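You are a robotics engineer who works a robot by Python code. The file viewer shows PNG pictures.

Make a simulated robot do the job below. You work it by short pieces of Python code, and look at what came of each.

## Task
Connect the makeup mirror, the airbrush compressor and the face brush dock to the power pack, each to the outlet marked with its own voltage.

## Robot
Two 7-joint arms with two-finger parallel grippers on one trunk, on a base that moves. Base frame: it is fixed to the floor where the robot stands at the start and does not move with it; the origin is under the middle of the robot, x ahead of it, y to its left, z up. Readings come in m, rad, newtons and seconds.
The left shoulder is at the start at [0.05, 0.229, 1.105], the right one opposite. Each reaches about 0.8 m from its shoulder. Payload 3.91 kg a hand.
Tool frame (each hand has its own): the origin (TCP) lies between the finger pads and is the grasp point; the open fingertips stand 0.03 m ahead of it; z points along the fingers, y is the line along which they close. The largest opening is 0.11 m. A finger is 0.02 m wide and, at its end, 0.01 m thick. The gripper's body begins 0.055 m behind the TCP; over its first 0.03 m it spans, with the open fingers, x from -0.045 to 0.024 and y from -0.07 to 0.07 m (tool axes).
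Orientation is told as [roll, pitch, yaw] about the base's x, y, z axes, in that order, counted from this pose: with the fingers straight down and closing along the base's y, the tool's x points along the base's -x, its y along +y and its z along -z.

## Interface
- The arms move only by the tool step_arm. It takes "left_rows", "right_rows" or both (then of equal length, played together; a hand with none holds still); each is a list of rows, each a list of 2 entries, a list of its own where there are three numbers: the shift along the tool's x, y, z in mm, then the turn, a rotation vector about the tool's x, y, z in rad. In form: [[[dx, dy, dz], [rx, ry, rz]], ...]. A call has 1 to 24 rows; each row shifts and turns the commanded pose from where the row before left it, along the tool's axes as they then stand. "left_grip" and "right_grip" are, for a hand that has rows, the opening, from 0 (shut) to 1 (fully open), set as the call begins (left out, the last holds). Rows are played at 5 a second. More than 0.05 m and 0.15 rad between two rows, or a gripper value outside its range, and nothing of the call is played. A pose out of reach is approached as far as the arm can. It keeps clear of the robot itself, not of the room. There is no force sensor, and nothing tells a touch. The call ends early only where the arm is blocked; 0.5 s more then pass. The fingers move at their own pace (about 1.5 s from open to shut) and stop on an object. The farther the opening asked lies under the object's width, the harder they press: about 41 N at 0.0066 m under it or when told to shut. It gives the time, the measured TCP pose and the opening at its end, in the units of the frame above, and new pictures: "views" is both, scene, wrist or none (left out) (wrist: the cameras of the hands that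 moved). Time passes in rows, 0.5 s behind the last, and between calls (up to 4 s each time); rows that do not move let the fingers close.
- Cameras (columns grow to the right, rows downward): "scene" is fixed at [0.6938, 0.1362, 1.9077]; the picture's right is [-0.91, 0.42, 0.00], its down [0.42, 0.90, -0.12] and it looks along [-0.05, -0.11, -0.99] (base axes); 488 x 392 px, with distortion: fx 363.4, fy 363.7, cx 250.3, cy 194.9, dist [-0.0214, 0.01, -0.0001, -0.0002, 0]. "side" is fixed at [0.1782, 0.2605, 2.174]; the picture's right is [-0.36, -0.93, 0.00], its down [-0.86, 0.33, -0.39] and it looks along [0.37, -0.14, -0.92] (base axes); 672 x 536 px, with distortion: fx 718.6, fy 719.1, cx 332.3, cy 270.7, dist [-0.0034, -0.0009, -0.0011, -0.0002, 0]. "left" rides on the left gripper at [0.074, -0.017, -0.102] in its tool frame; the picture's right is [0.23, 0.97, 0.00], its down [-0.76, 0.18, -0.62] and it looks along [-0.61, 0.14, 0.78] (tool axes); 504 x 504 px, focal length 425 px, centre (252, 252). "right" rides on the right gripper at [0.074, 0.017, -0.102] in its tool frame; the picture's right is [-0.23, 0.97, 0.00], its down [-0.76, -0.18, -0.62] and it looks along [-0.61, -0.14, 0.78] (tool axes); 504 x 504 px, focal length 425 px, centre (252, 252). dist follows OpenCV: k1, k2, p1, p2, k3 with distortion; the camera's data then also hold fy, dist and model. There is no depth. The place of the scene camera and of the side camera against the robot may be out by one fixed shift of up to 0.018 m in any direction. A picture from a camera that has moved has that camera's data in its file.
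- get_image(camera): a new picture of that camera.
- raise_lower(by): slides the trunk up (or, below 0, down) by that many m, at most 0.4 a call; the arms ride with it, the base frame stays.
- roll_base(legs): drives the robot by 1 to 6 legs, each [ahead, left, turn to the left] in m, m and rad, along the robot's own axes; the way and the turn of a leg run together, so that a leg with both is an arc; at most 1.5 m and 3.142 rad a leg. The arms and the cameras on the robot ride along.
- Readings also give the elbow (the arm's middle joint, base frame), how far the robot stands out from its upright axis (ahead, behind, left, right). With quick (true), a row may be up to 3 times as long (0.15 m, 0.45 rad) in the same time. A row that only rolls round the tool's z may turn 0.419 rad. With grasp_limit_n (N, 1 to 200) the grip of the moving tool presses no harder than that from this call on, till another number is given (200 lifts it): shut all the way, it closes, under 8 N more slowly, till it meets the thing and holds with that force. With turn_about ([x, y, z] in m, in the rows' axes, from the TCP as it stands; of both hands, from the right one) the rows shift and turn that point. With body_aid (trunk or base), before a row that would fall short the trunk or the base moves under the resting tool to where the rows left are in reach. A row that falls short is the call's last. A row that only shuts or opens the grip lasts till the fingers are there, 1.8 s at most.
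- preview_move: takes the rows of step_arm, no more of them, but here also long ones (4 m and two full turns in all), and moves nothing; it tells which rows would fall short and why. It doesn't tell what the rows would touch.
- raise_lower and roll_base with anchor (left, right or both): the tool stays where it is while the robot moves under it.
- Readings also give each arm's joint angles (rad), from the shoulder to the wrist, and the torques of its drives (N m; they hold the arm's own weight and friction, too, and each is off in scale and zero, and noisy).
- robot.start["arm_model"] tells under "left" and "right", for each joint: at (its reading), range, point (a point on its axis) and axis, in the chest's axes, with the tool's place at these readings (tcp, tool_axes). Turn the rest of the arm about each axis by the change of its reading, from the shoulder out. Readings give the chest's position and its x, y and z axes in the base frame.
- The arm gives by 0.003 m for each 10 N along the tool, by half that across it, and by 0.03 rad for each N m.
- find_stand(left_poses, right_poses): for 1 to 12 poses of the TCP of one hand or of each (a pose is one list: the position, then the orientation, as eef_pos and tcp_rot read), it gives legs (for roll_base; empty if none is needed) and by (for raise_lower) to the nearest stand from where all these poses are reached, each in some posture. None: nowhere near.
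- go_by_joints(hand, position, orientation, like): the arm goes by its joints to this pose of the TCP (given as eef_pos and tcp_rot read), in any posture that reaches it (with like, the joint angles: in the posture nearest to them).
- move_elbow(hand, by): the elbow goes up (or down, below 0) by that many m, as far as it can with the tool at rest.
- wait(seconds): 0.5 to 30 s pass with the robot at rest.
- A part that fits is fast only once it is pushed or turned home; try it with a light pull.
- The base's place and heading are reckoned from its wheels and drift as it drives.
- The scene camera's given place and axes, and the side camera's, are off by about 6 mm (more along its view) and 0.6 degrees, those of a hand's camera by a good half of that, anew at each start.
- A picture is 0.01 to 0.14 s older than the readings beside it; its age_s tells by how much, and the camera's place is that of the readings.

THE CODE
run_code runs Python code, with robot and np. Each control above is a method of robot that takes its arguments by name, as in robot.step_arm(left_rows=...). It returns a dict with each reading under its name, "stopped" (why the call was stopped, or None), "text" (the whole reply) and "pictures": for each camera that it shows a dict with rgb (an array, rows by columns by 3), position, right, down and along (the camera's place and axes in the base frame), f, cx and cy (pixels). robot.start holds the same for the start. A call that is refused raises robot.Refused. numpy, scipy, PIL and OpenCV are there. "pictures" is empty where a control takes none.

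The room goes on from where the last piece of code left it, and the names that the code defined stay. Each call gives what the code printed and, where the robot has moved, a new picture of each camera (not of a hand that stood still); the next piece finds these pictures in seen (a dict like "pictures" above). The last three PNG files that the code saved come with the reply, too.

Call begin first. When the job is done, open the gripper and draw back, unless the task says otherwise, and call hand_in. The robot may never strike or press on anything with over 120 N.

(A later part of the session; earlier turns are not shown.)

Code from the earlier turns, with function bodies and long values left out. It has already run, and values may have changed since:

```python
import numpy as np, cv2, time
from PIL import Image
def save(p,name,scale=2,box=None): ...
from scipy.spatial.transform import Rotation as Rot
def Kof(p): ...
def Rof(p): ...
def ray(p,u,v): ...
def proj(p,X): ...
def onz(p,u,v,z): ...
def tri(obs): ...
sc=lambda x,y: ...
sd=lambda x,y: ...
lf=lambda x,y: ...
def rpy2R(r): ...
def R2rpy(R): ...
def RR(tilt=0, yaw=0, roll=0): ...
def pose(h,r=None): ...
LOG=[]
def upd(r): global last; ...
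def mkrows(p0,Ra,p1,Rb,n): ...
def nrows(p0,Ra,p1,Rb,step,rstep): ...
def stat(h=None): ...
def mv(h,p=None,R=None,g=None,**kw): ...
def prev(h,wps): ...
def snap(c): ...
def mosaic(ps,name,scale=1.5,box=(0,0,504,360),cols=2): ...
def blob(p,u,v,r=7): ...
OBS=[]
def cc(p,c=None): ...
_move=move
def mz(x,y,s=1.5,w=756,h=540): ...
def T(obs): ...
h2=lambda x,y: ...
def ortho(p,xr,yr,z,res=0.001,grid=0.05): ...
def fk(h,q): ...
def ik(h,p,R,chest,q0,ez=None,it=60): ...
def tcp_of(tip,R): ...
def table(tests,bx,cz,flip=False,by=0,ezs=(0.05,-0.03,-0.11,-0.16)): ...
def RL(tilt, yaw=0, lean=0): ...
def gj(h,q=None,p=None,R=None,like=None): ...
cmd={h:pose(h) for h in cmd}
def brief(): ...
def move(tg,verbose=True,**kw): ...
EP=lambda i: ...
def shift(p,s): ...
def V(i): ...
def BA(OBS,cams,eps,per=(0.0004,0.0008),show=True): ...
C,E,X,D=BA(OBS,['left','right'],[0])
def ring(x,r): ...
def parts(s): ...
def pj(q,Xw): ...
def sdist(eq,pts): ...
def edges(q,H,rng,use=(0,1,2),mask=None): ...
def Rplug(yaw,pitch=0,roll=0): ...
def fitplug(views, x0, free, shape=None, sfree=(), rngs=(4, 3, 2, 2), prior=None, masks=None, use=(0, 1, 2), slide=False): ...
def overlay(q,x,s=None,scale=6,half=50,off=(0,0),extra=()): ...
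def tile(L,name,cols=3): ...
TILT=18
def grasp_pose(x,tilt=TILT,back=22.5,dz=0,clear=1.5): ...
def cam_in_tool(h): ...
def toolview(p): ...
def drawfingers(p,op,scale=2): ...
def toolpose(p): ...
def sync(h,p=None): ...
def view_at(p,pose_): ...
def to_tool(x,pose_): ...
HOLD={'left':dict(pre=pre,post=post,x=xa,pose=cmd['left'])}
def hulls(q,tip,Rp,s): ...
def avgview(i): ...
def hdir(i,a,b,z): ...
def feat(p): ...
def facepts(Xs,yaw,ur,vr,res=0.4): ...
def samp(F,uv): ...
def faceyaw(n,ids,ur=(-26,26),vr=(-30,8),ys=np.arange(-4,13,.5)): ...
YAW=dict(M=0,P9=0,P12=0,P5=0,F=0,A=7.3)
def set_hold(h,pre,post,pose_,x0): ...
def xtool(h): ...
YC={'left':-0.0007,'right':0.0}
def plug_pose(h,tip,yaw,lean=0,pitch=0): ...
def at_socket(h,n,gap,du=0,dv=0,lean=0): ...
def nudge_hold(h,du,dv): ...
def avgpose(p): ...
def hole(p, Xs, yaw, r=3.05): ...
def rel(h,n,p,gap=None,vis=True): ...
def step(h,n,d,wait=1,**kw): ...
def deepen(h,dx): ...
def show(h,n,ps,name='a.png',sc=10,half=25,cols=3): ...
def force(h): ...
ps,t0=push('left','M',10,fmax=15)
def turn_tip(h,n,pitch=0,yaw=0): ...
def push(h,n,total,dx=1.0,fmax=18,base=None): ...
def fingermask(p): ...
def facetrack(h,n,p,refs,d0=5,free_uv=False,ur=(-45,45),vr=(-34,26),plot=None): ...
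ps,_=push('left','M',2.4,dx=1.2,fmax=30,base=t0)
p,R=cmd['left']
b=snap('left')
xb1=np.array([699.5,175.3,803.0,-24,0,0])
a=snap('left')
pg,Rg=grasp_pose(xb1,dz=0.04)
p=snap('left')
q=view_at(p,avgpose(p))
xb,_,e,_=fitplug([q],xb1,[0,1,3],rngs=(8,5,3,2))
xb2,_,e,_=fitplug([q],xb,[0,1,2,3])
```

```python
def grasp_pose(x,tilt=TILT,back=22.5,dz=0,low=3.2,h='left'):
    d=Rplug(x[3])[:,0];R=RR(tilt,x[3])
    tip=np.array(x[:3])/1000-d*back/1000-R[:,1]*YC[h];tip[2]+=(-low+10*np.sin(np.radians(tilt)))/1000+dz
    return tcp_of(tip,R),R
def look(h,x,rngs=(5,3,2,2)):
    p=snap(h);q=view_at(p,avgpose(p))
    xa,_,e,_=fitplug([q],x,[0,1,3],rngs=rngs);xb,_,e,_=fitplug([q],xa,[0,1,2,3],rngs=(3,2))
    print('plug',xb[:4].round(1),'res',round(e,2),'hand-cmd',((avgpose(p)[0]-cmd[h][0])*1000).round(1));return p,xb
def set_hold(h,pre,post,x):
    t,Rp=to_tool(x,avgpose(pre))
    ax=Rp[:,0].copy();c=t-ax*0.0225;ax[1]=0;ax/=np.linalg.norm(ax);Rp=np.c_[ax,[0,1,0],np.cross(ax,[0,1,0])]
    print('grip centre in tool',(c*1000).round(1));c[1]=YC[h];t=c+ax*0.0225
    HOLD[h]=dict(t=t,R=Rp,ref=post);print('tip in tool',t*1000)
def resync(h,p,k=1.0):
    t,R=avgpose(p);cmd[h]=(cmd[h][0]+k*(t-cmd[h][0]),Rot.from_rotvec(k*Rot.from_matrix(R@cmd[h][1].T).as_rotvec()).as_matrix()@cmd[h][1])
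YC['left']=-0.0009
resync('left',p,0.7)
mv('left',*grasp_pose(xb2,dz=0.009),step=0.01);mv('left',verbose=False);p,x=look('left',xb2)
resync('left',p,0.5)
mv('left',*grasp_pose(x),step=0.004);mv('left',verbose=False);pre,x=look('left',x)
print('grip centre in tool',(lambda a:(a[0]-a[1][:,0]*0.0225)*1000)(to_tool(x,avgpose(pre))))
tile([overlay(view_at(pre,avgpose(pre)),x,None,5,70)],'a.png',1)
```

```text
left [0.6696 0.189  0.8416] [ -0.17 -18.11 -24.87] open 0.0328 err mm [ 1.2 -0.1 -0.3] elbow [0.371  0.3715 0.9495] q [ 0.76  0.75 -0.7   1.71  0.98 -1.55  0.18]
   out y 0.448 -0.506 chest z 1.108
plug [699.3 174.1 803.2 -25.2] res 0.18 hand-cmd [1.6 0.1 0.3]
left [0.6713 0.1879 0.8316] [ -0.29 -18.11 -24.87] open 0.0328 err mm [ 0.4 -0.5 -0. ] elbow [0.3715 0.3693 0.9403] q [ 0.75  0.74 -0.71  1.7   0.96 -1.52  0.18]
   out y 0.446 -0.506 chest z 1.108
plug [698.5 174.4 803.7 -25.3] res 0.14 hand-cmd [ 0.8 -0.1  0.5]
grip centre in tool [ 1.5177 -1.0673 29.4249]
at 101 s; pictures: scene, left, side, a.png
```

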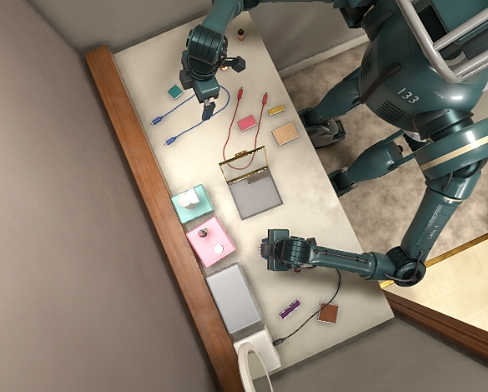

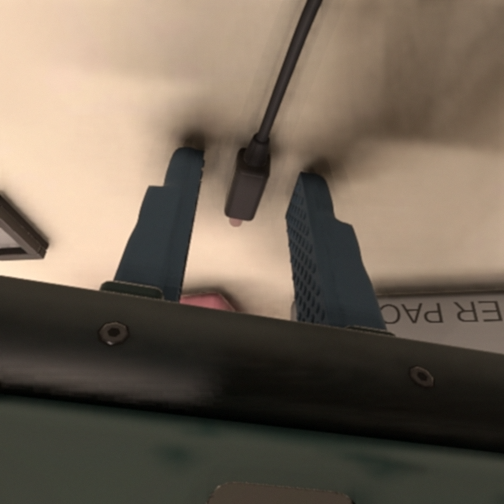

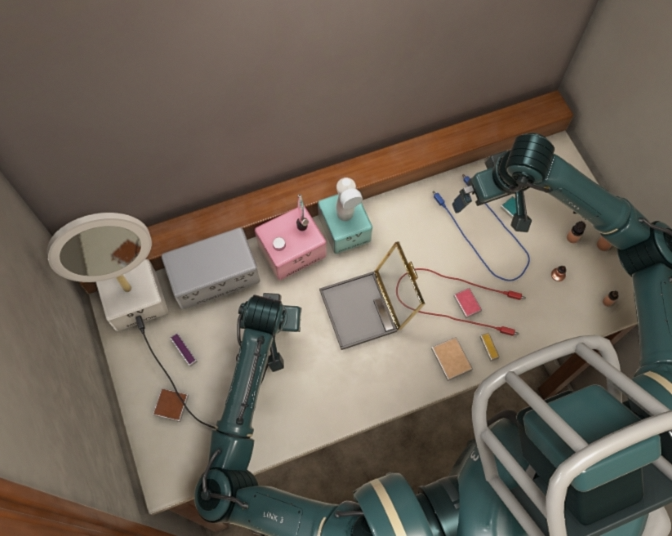

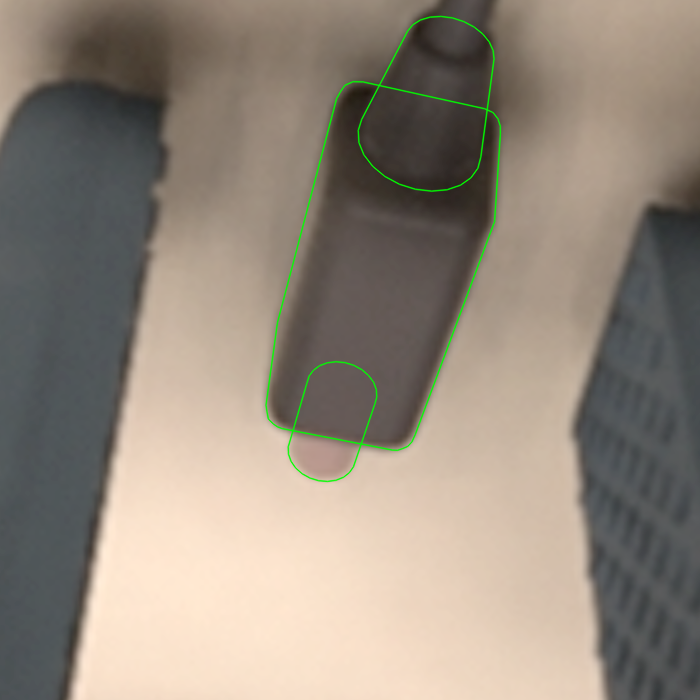

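```python
mv('left',g=0);mv('left',verbose=False);post=snap('left');set_hold('left',pre,post,x)
mv('left',cmd['left'][0]+[0,0,0.015],step=0.006)
mv('left',*plug_pose('left',[0.735,0.20,0.84],0),step=0.01);a=snap('left');s1=snap('scene')
mv('left',*plug_pose('left',[0.745,0.245,0.84],5),step=0.008);b=snap('left')
tile([overlay(toolview(p),xtool('left'),None,6,50) for p in(post,a,b)],'a.png')
```

```text
left [0.6713 0.188  0.8316] [  0.11 -18.16 -25.1 ] open 0.0105 err mm [ 0.4 -0.4 -0. ] elbow [0.3715 0.3693 0.9403] q [ 0.75  0.74 -0.71  1.7   0.96 -1.52  0.18]
   out y 0.446 -0.506 chest z 1.108
grip centre in tool [ 1.5 -1.1 29.4]
tip in tool [-19.867   -0.9     36.4208]
left [0.6711 0.1878 0.8457] [  0.11 -18.16 -25.1 ] open 0.0105 err mm [ 0.2 -0.6 -0.9] elbow [0.3742 0.3702 0.9472] q [ 0.78  0.74 -0.7   1.71  0.97 -1.56  0.19]
   out y 0.447 -0.506 chest z 1.108
left [0.705  0.2008 0.8688] [  0.   -18.11  -0.11] open 0.0105 err mm [ 0.2 -0.1  0.4] elbow [0.4    0.3479 0.9534] q [ 0.87  0.65 -0.69  1.6   0.82 -1.67  0.55]
   out y 0.422 -0.506 chest z 1.108
left [0.7149 0.2444 0.8686] [ -0.11 -17.99   4.93] open 0.0105 err mm [0.1 1.1 0.2] elbow [0.3949 0.3563 0.9611] q [ 0.87  0.69 -0.65  1.53  0.83 -1.64  0.54]
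   out y 0.433 -0.506 chest z 1.108
at 106 s; pictures: scene, left, side, a.png
```

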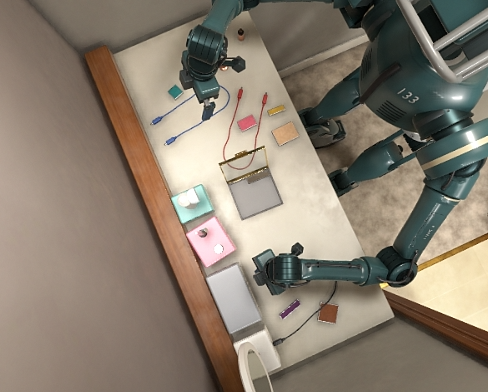

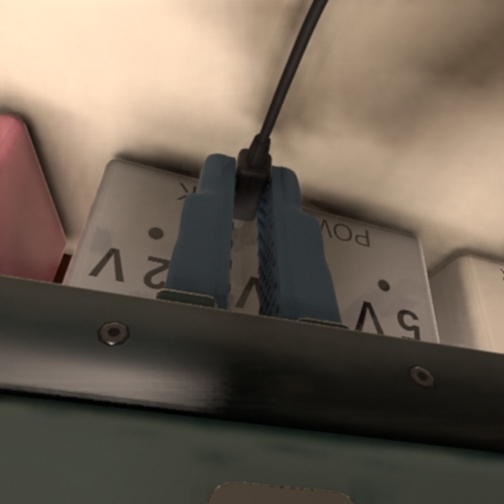

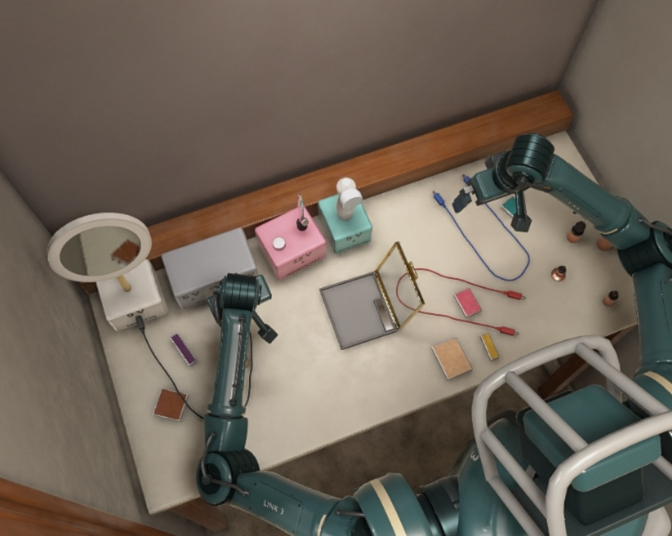

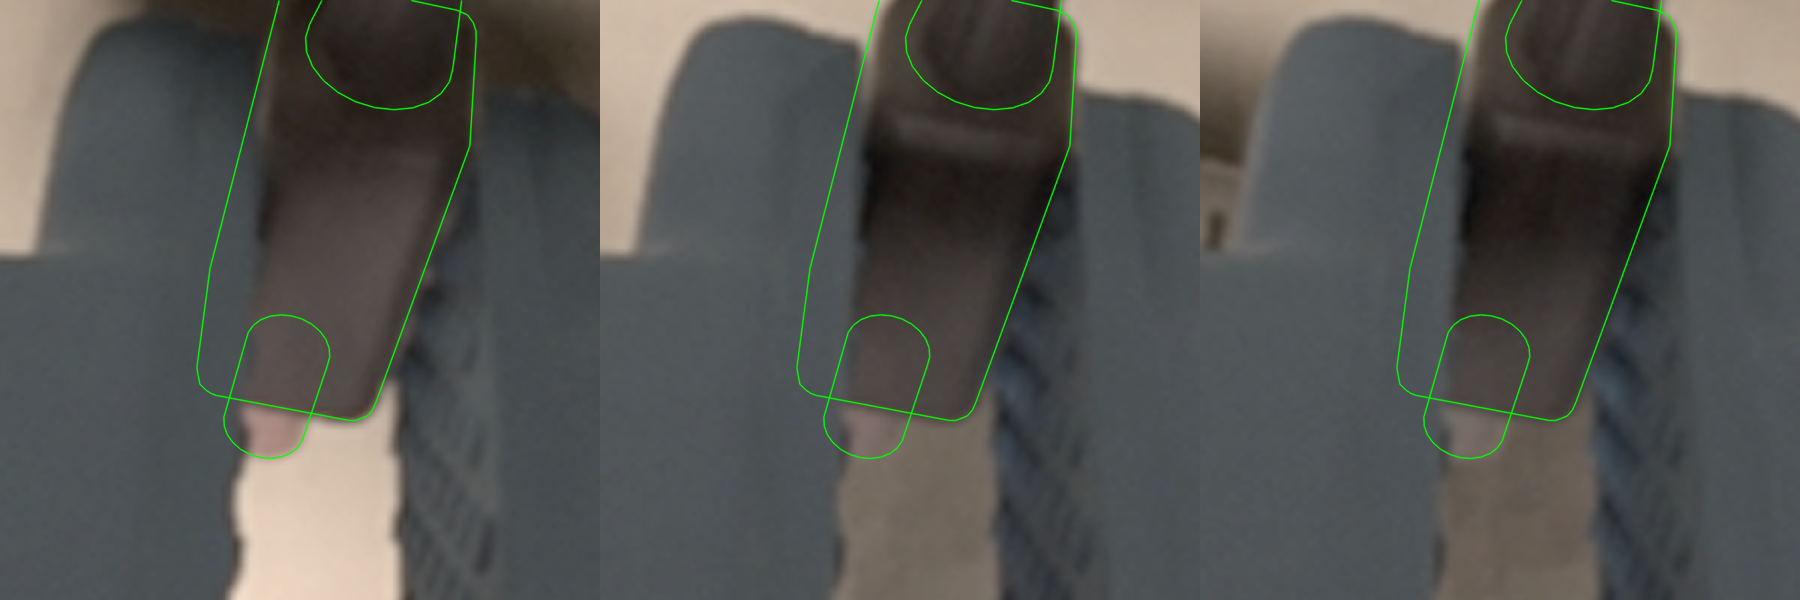

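```python
def touch(h,n,maxn=12,dx=0.6,thr=1.5):
    lev,t0=force(h);rec=[]
    for i in range(maxn):
        _move({h:(cmd[h][0]+Rplug(YAW[n])[:,0]*dx/1000,None)},verbose=False);p=snap(h);lev,t=force(h);F=(t-t0)[5]/lev[5]
        tt,R=avgpose(p);v=Rplug(YAW[n]).T@(tt+R@HOLD[h]['t']-X[n])*1000;print('in %.1f du %.1f dv %.1f F %.1f'%(*v,F));rec.append((p,v,F))
        if F>thr:break
    return rec
def track3(h,n,p,refs,ur=(-45,45),vr=(-34,26),gap=None):
    # tip relative to the socket (in, du, dv), from the labels and holes; starts from the pose reading
    W=facepts(X[n],YAW[n],ur,vr,0.4);W=W.reshape(-1,3);T_=[];M_=[]
    for i in refs:
        of=np.array([(u,v) for j,m,u,v in OBS if j==i and m==n][0])-pj(V(i),X[n])[0];uv=pj(V(i),W)+of;T_.append(samp(feat(LOG[i]),uv));M_.append(samp(openmask(LOG[i]['cam']),uv))
    M_=np.array(M_)>.99;T_=(np.array(T_)*M_).sum(0)/np.maximum(M_.sum(0),1);M_=M_.any(0)
    Lc=W-X[n];t,R=avgpose(p);q=view_at(p,(t,R));F=feat(p);mk=fingermask(p).astype('f4');tip=t+R@HOLD[h]['t'];Rs=Rplug(YAW[n]);z0=Rs.T@(tip-X[n])*1000
    def ev(z):
        uv=pj(q,tip-Rs@np.array(z[:3])/1000+Lc);m=(samp(mk,uv)>0.99)&M_;a=samp(F,uv)
        return np.corrcoef(np.clip(a[m],0,.45),np.clip(T_[m],0,.45))[0,1]
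    from scipy.optimize import minimize
    if gap is not None: z0=z0.copy();z0[0]=-gap
    g=[(ev(z0+[0,a,b]),a,b) for a in(-2,-1,0,1,2) for b in np.arange(-4,4.1,1)];_,a,b=max(g);z1=z0+[0,a,b]
    f=(lambda z:z) if gap is None else (lambda z:np.r_[-gap,z[1:]])
    s=minimize(lambda z:-ev(f(z))+1e-4*(z[0]-z0[0])**2,z1,method='Nelder-Mead',options=dict(initial_simplex=np.vstack([z1,z1+np.eye(3)*0.6]),xatol=.03,fatol=1e-4))
    z=f(s.x);print('pose',z0.round(1),'image in %.2f du %.2f dv %.2f ncc %.2f'%(*z,-s.fun));return z
def openmask(h):
    m=np.ones((504,504),'f4')
    P={'left':[[(0,152),(30,152),(52,120),(93,121),(93,180),(36,274),(395,330),(376,234),(397,189),(425,192),(447,234),(470,246),(504,292),(504,504),(0,504)]],
       'right':[[(0,276),(40,243),(62,205),(78,192),(100,191),(121,235),(76,345),(466,281),(410,182),(411,122),(440,117),(478,153),(504,155),(504,504),(0,504)]]}
    cv2.fillPoly(m,[np.array(a,'i4') for a in P[h]],0);return m
PK=dict(refs=[19,5],ur=(-75,75))
mv('left',*at_socket('left','P9',14,-4,-4),step=0.006);p=snap('left');track3('left','P9',p,**PK)
mv('left',*at_socket('left','P9',5,-4,-5),step=0.004);mv('left',verbose=False);p=snap('left');track3('left','P9',p,**PK)
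rec=touch('left','P9')
for p,v,F in rec[-3:]: track3('left','P9',p,**PK);rel('left','P9',p)
track3('left','P9',p,gap=0,**PK)
show('left','P9',[r[0] for r in rec[-3:]])
```

```text
left [0.7229 0.2685 0.8659] [  0.11 -17.99  -0.29] open 0.0105 err mm [1.  0.8 1. ] elbow [0.3923 0.3683 0.9635] q [ 0.87  0.72 -0.64  1.46  0.87 -1.59  0.38]
   out y 0.439 -0.506 chest z 1.108
pose [-13.4  -4.   -3.4] image in -12.91 du -3.73 dv -3.64 ncc 0.98
left [0.7319 0.2687 0.8637] [  0.11 -17.99  -0.29] open 0.0105 err mm [ 1.   1.  -0.2] elbow [0.3983 0.3607 0.9658] q [ 0.89  0.7  -0.65  1.42  0.86 -1.58  0.36]
   out y 0.434 -0.506 chest z 1.108
pose [-4.1 -2.8 -4.9] image in -4.91 du -3.77 dv -4.25 ncc 0.97
in -3.8 du -4.4 dv -5.1 F 0.1
in -3.8 du -4.5 dv -5.0 F 0.4
in -2.5 du -3.7 dv -4.6 F 0.8
in -2.3 du -3.6 dv -4.4 F 0.1
in -2.1 du -3.6 dv -4.6 F 0.4
in -2.0 du -3.7 dv -4.6 F -0.1
in -1.0 du -4.2 dv -4.8 F 0.3
in -0.0 du -3.5 dv -4.3 F 1.9
pose [-2.  -3.7 -4.6] image in -1.41 du -3.92 dv -4.52 ncc 0.97
pose: gap 1.96 du -3.66 dv -4.62 | image: uv 243.26 234.76 (0.71,-0.04) du -4.00 dv -3.96 ang [ 0.1  0.1 -0.2] tq [13.72  3.63  5.43  3.73  0.58]
pose [-1.  -4.2 -4.8] image in -0.56 du -4.38 dv -4.62 ncc 0.97
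pose: gap 0.98 du -4.21 dv -4.82 | image: uv 244.50 233.91 (0.67,0.15) du -4.33 dv -4.15 ang [ 0.1  0.1 -0.2] tq [13.72  3.63  5.43  3.73  0.58]
pose [-0.  -3.5 -4.3] image in 0.17 du -4.00 dv -4.77 ncc 0.97
pose: gap 0.02 du -3.51 dv -4.32 | image: uv 243.95 232.97 (0.67,0.17) du -3.93 dv -4.45 ang [ 0.1  0.2 -0.2] tq [13.72  3.63  5.43  3.73  0.58]
pose [ 0.  -3.5 -4.3] image in 0.00 du -4.03 dv -4.64 ncc 0.97
at 112 s; pictures: scene, left, side, a.png
```

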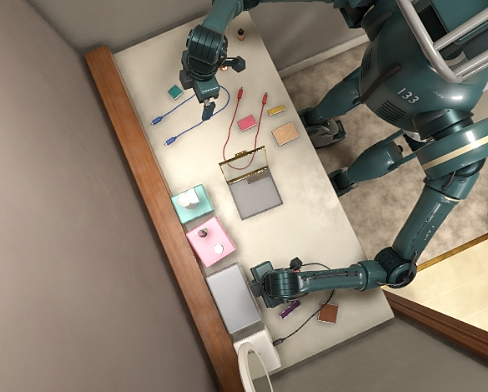

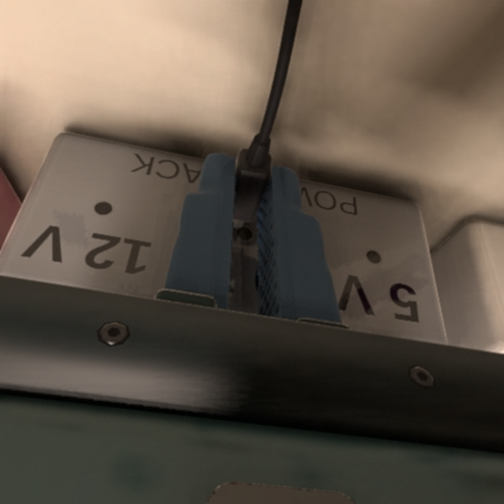

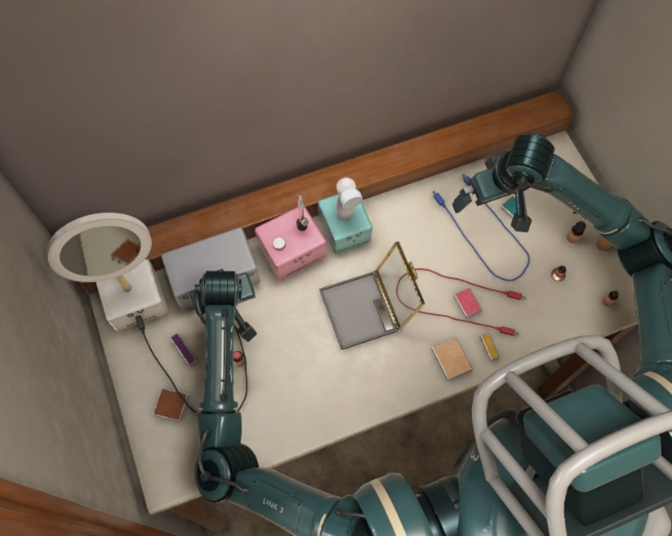

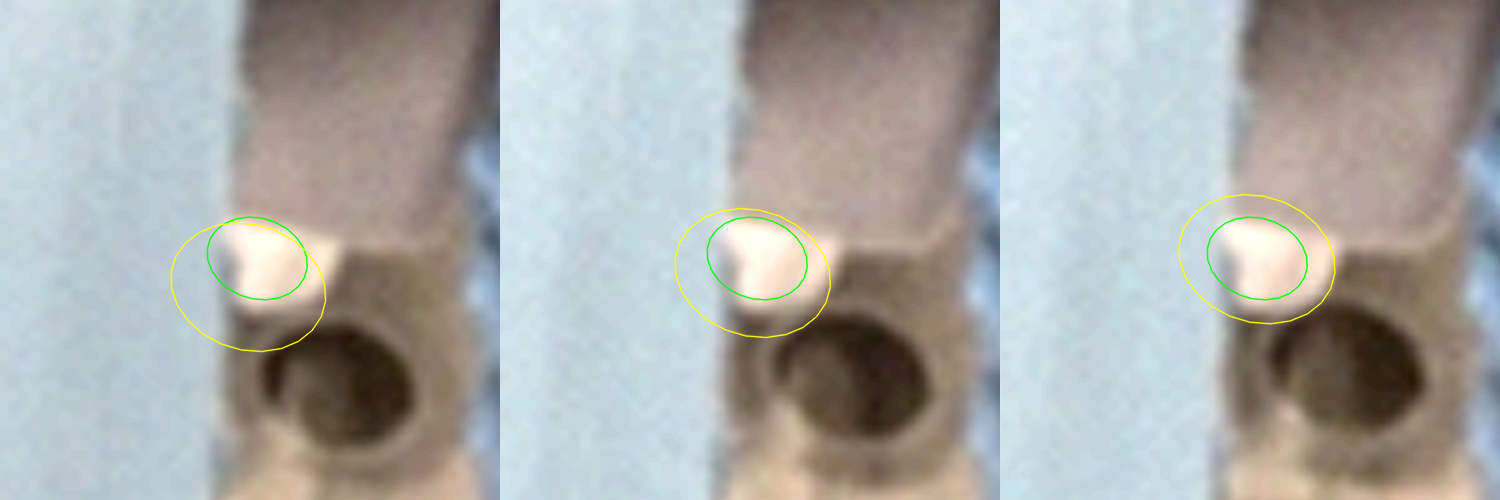

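```python
def align(h,n,kw,gap=1.5,tol=0.35,maxit=7):
    for i in range(maxit):
        p=snap(h);z=track3(h,n,p,**kw)
        if max(abs(z[1]),abs(z[2]))<tol and abs(z[0]+gap)<1.0:break
        k=1 if i==0 else 0.7
        step(h,n,k*np.array([-gap-z[0],-z[1],-z[2]]),wait=0)
    return p,z
def insert(h,n,kw,fmax=16,home=8.8,maxn=20,t0=None):
    if t0 is None: t0=force(h)[1]
    ps=[];comp=0
    for i in range(maxn):
        pp,_=push(h,n,1,dx=1.0,fmax=99,base=t0);p=pp[-1];ps.append(p);z=track3(h,n,p,**kw)
        lev,t=force(h);F=(t-t0)[5]/lev[5]
        if F>fmax or (z[0]>home and F>11):break
        if F>6 and comp==0: turn_tip(h,n,0.6);comp=0.6
    return ps,t0,comp
step('left','P9',[-3,0,0],wait=0)
p,z=align('left','P9',PK)
ps,t0,comp=insert('left','P9',PK)
show('left','P9',[p]+ps[1::max(1,len(ps)//4)][:4]+[ps[-1]],sc=6,half=40)
```

```text
pose [-2.8 -4.5 -3.8] image in -2.05 du -4.40 dv -4.34 ncc 0.97
pose [-1.7  0.1 -0.4] image in -2.05 du 0.05 dv -0.54 ncc 0.97
pose [-1.1  0.5 -0.4] image in -1.11 du 0.31 dv 0.53 ncc 0.97
pose [-1.4  0.8  0.3] image in -1.38 du 0.56 dv -0.36 ncc 0.97
pose [-2.2 -0.9 -0.5] image in -1.81 du -0.48 dv 0.14 ncc 0.97
pose [-2.1 -0.9 -0.3] image in -1.82 du -0.51 dv 0.36 ncc 0.97
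pose [-0.7  0.9 -0.9] image in -1.32 du 0.47 dv -0.51 ncc 0.97
in -0.9 du 0.3 dv -0.4 | cmd in -1.3 | F 0.7 N ang [ 0.2  0.1 -0.1] [-0.4 -0.7 -0.4 -0.5 -0.1  0.1  0. ]
pose [-0.9  0.3 -0.4] image in -0.49 du 0.14 dv 0.22 ncc 0.97
in -0.6 du 0.2 dv -0.9 | cmd in -0.3 | F 1.5 N ang [ 0.1  0.2 -0.1] [ 0.6 -0.8  0.1 -0.  -0.   0.3 -0. ]
pose [-0.6  0.2 -0.9] image in 0.19 du -0.08 dv -0.74 ncc 0.97
in -0.8 du 0.9 dv -1.7 | cmd in 0.7 | F 3.3 N ang [ 0.1  0.4 -0.3] [ 1.5 -0.4  1.  -0.2 -0.3  0.6  0. ]
pose [-0.8  0.9 -1.7] image in 1.02 du -0.03 dv -0.71 ncc 0.97
in 1.2 du -0.0 dv -1.1 | cmd in 1.7 | F 4.3 N ang [ 0.   0.4 -0.3] [ 2.  -0.1  1.1  0.1 -0.6  0.7  0.1]
pose [ 1.2 -0.  -1.1] image in 1.67 du -0.02 dv -0.71 ncc 0.97
in 2.7 du 0.4 dv -1.1 | cmd in 2.7 | F 6.0 N ang [ 0.1  0.5 -0.3] [ 2.6 -0.9  1.2 -0.1 -0.6  1.1  0.1]
pose [ 2.7  0.4 -1.1] image in 2.58 du -0.03 dv -0.75 ncc 0.97
in 3.6 du 0.4 dv -1.1 | cmd in 3.7 | F 6.7 N ang [ 0.   0.6 -0.2] [ 2.4 -0.8  1.  -0.  -0.6  1.3  0. ]
pose [ 3.6  0.4 -1.1] image in 3.24 du -0.05 dv -0.78 ncc 0.97
in 3.8 du 0.3 dv -0.6 | cmd in 4.7 | F 7.5 N ang [ 0.  -0.  -0.3] [ 2.4 -0.8  1.3 -0.4 -0.7  1.4  0. ]
pose [ 3.8  0.3 -0.6] image in 3.45 du -0.04 dv -0.75 ncc 0.97
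in 3.9 du 0.3 dv -0.5 | cmd in 5.7 | F 8.0 N ang [ 0.   0.  -0.3] [ 2.8 -0.9  1.3 -0.  -0.7  1.5  0. ]
pose [ 3.9  0.3 -0.5] image in 3.70 du -0.03 dv -0.77 ncc 0.97
in 3.2 du -0.1 dv -1.2 | cmd in 6.7 | F 10.3 N ang [ 0.1  0.1 -0.3] [ 2.8 -0.7  1.6 -0.4 -0.9  2.   0.1]
pose [ 3.2 -0.1 -1.2] image in 4.42 du -0.05 dv -0.77 ncc 0.97
in 5.0 du 0.1 dv 0.0 | cmd in 7.7 | F 9.9 N ang [ 0.1  0.2 -0.2] [ 3.1 -0.5  1.7  0.1 -0.9  1.9  0.1]
pose [5.  0.1 0. ] image in 4.88 du -0.02 dv -0.78 ncc 0.97
in 5.8 du 0.2 dv -0.9 | cmd in 8.7 | F 10.7 N ang [ 0.2  0.3 -0.1] [ 3.1 -1.5  1.3  0.1 -0.7  2.1  0.1]
pose [ 5.8  0.2 -0.9] image in 5.30 du 0.01 dv -0.74 ncc 0.97
in 7.3 du 0.8 dv -1.5 | cmd in 9.7 | F 10.6 N ang [ 0.1  0.2 -0.2] [ 2.8 -1.5  1.5  0.2 -0.9  2.   0.1]
pose [ 7.3  0.8 -1.5] image in 6.77 du 0.01 dv -0.75 ncc 0.96
in 7.4 du 0.8 dv -1.6 | cmd in 10.7 | F 9.9 N ang [ 0.2  0.1 -0.2] [ 3.1 -1.6  1.1  0.2 -0.7  1.9  0.1]
pose [ 7.4  0.8 -1.6] image in 6.86 du 0.01 dv -0.71 ncc 0.96
in 8.3 du 0.5 dv -1.0 | cmd in 11.7 | F 9.7 N ang [ 0.2  0.1 -0.1] [ 2.9 -1.3  1.4 -0.1 -0.6  1.9  0. ]
pose [ 8.3  0.5 -1. ] image in 8.14 du 0.02 dv -0.74 ncc 0.96
in 10.6 du 0.3 dv -0.9 | cmd in 12.7 | F 10.1 N ang [ 0.1  0.2 -0.1] [ 2.6 -1.   1.4 -0.1 -0.6  2.   0. ]
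pose [10.6  0.3 -0.9] image in 9.22 du 0.00 dv -0.77 ncc 0.96
in 10.7 du 0.3 dv -0.8 | cmd in 13.7 | F 12.2 N ang [ 0.1  0.3 -0.2] [ 3.4 -1.9  1.3 -0.2 -0.9  2.4  0. ]
pose [10.7  0.3 -0.8] image in 9.24 du -0.01 dv -0.78 ncc 0.96
at 125 s; pictures: scene, left, side, a.png
```

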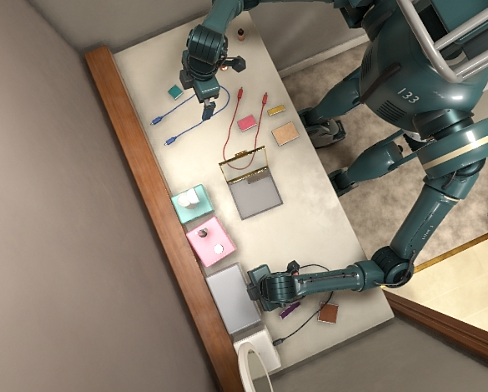

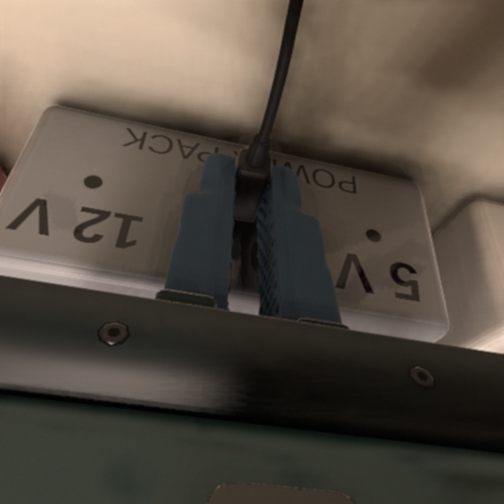

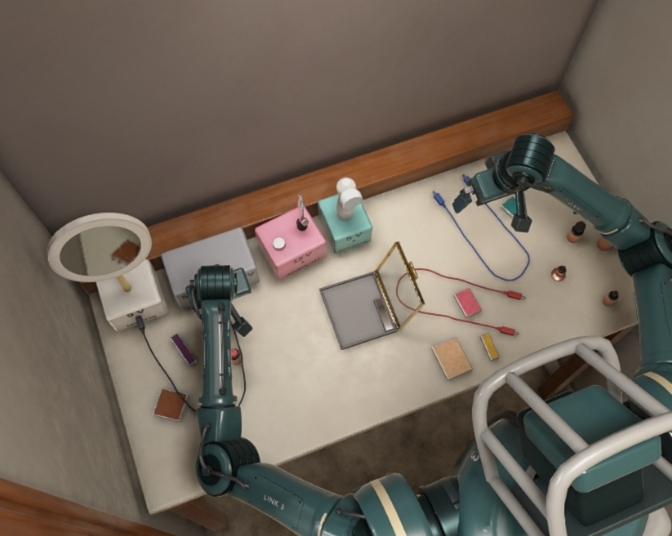

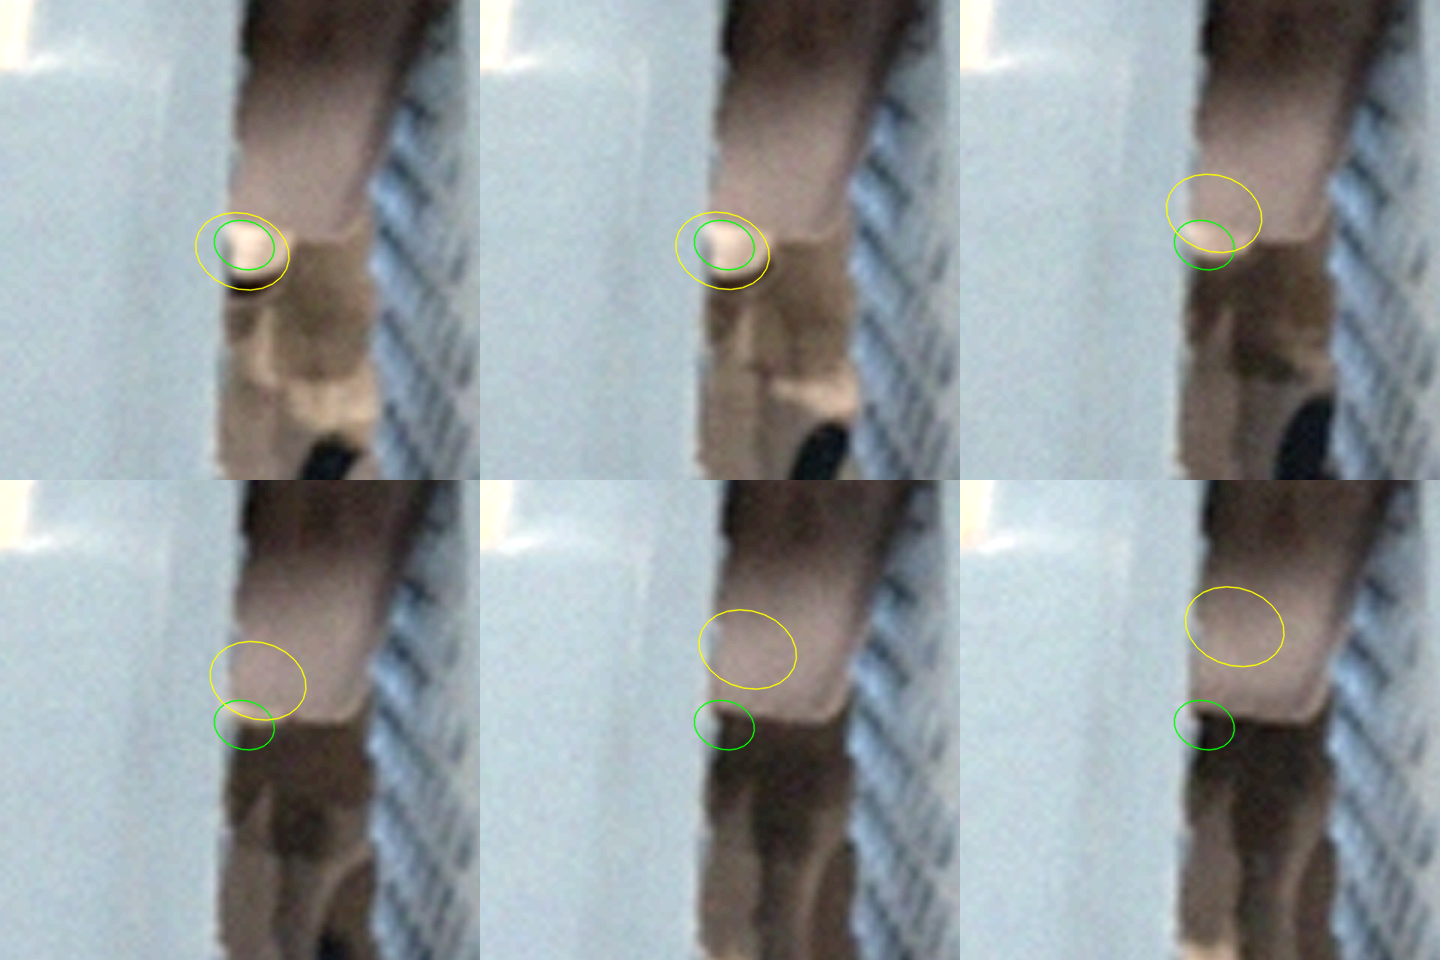

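```python
def finish(h,n,kw,t0,comp,extra=1,pull=-2.0):
    for i in range(extra):
        pp,_=push(h,n,1,dx=1.0,fmax=99,base=t0);z0=track3(h,n,pp[-1],**kw)
    turn_tip(h,n,-comp)
    for i in range(12):
        lev,t=force(h);F=(t-t0)[5]/lev[5]
        if F<pull:break
        d=1.5 if F>6 else 0.8
        pp,_=push(h,n,d,dx=-d,fmax=99,base=t0);z=track3(h,n,pp[-1],**kw)
        if z[0]<z0[0]-0.7: print('COMES OUT');return False
    pp,_=push(h,n,2.0,dx=1.0,fmax=99,base=t0);z=track3(h,n,pp[-1],**kw)
    return True
def release(h,g=0.25,up=0.03):
    mv(h,g=g,verbose=False);mv(h,verbose=False);a=snap(h)
    p,R=cmd[h];mv(h,p-up*R[:,2],step=0.008);return a
if finish('left','P9',PK,t0,comp):
    a=release('left')
    mv('left',[0.68,0.24,0.93],RR(TILT,5),step=0.015);b=snap('left')
    mv('left',[0.62,0.17,0.98],RR(TILT-8,25),step=0.02,g=1);c=snap('left')
    mosaic([a,b],'a.png',3,(130,60,430,300))
```

```text
in 11.8 du 1.2 dv -0.7 | cmd in 14.7 | F 9.9 N ang [ 0.2  0.1 -0.3] [ 3.  -0.9  1.5  0.6 -0.7  1.9  0.1]
pose [11.8  1.2 -0.7] image in 9.25 du 0.02 dv -0.73 ncc 0.95
in 11.6 du 1.5 dv -1.1 | cmd in 13.2 | F 7.9 N ang [ 0.4  0.5 -0.2] [ 2.5 -1.2  1.1  1.  -0.3  1.6  0.1]
pose [11.6  1.5 -1.1] image in 9.24 du 0.03 dv -0.75 ncc 0.95
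in 10.9 du 1.2 dv -0.7 | cmd in 11.7 | F 3.8 N ang [ 0.3  0.4 -0.1] [ 1.4 -1.2  0.9  0.8  0.   0.8  0.1]
pose [10.9  1.2 -0.7] image in 9.23 du 0.02 dv -0.75 ncc 0.95
in 10.6 du 1.3 dv -1.3 | cmd in 10.9 | F 1.3 N ang [ 0.3  0.3 -0.2] [ 0.7 -0.9  0.6  0.8  0.3  0.4  0.1]
pose [10.6  1.3 -1.3] image in 9.19 du 0.02 dv -0.71 ncc 0.96
in 11.7 du 1.5 dv -0.8 | cmd in 10.1 | F -1.7 N ang [ 0.3  0.1 -0.2] [ 0.2 -0.7  0.5  0.6  0.5 -0.2  0.1]
pose [11.7  1.5 -0.8] image in 9.18 du 0.03 dv -0.69 ncc 0.95
in 10.8 du 0.5 dv -1.2 | cmd in 9.3 | F -4.9 N ang [ 0.3 -0.2 -0.1] [-0.9 -1.2 -0.2  0.6  0.9 -0.8  0. ]
pose [10.8  0.5 -1.2] image in 9.19 du 0.02 dv -0.67 ncc 0.95
in 11.3 du 0.9 dv -0.9 | cmd in 10.3 | F -2.7 N ang [ 0.3  0.  -0.1] [ 0.6 -0.9  0.2  0.6  0.5 -0.4  0.1]
in 11.0 du 1.0 dv -1.5 | cmd in 11.3 | F 0.2 N ang [ 0.2  0.1 -0.1] [ 0.8 -1.9 -0.2  0.6  0.3  0.1 -0. ]
pose [11.   1.  -1.5] image in 9.17 du 0.01 dv -0.71 ncc 0.96
left [0.7392 0.2712 0.8974] [  0.34 -18.05  -0.23] open 0.028 err mm [ 1.4 -0.6  0.4] elbow [0.4093 0.3614 0.9818] q [ 0.98  0.7  -0.66  1.39  0.89 -1.64  0.35]
   out y 0.433 -0.506 chest z 1.108
left [0.6805 0.2398 0.9307] [ -0.11 -18.28   4.87] open 0.028 err mm [ 0.5 -0.2  0.7] elbow [0.3931 0.3751 0.9756] q [ 0.91  0.76 -0.61  1.72  0.92 -1.81  0.63]
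   out y 0.451 -0.506 chest z 1.108
left [0.6203 0.1704 0.9804] [  0.4  -10.26  24.81] open 0.11 err mm [0.3 0.4 0.4] elbow [0.425  0.3731 1.0433] q [ 1.26  0.77 -0.97  1.85  1.26 -1.97  1.35]
   out y 0.447 -0.506 chest z 1.107
at 135 s; pictures: scene, left, side, a.png
```

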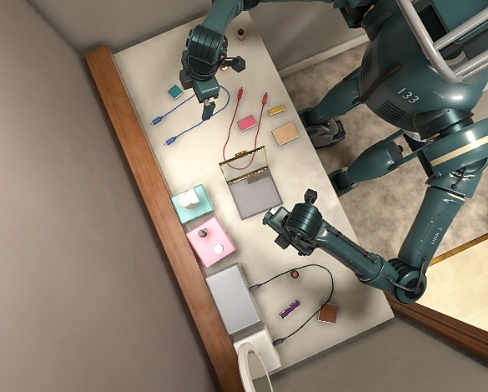

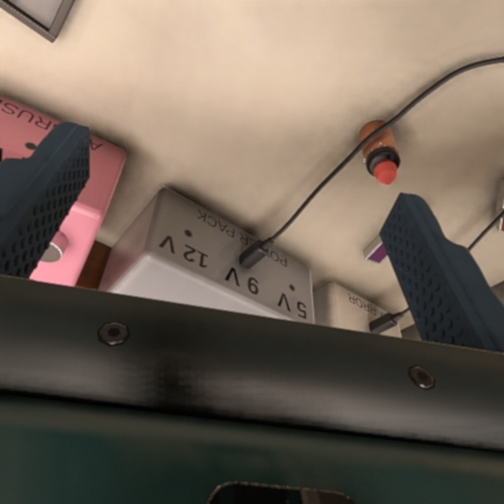

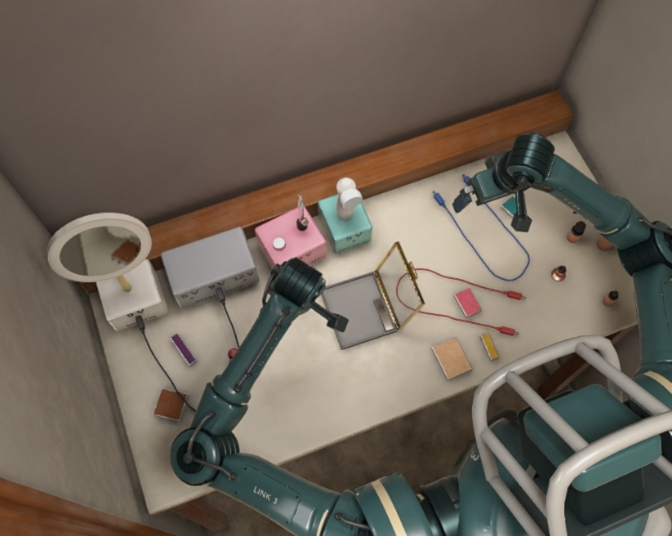

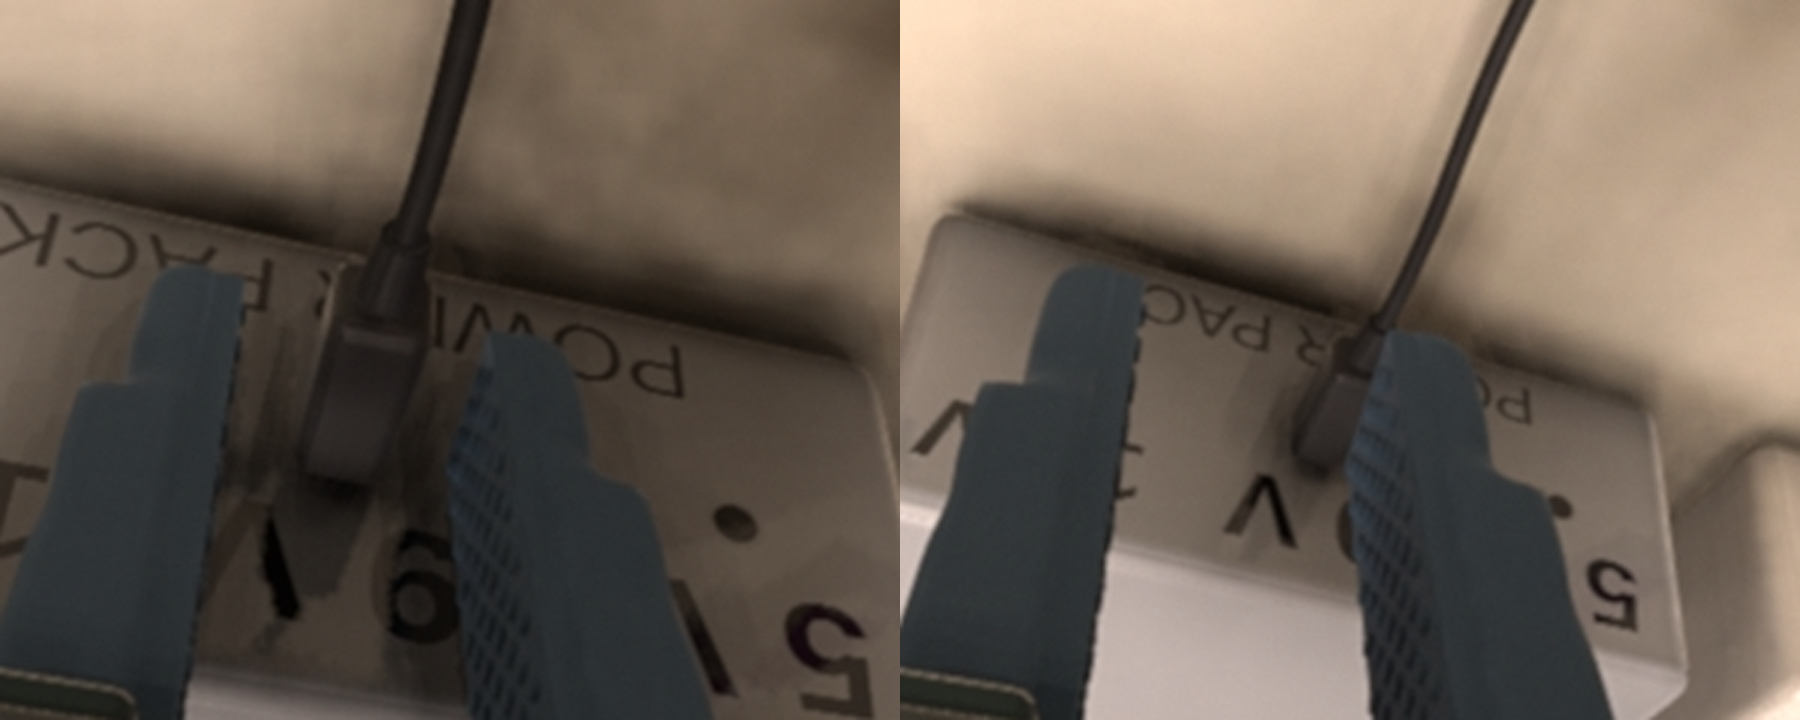

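```python
mv('left',[0.60,0.26,1.02],RR(12,5),step=0.02);d=snap('left')
sA=snap('scene');sB=snap('side')
Image.fromarray(np.hstack([ortho(sA,(0.4,0.9),(0.1,0.55),0.803,0.0007),ortho(c,(0.4,0.9),(0.1,0.55),0.803,0.0007)])).save('a.png')
mosaic([c,d],'b.png',1.9,(0,0,504,340))
print(c['id'],d['id'])
```

```text
left [0.6001 0.2601 1.0202] [  0.   -11.8    4.93] open 0.11 err mm [0.1 0.1 0.2] elbow [0.3514 0.4397 1.0927] q [ 1.42  1.11 -1.06  1.9   1.47 -1.81  0.83]
   out y 0.511 -0.506 chest z 1.107
138 139
at 136 s; pictures: scene, left, side, a.png, b.png
```

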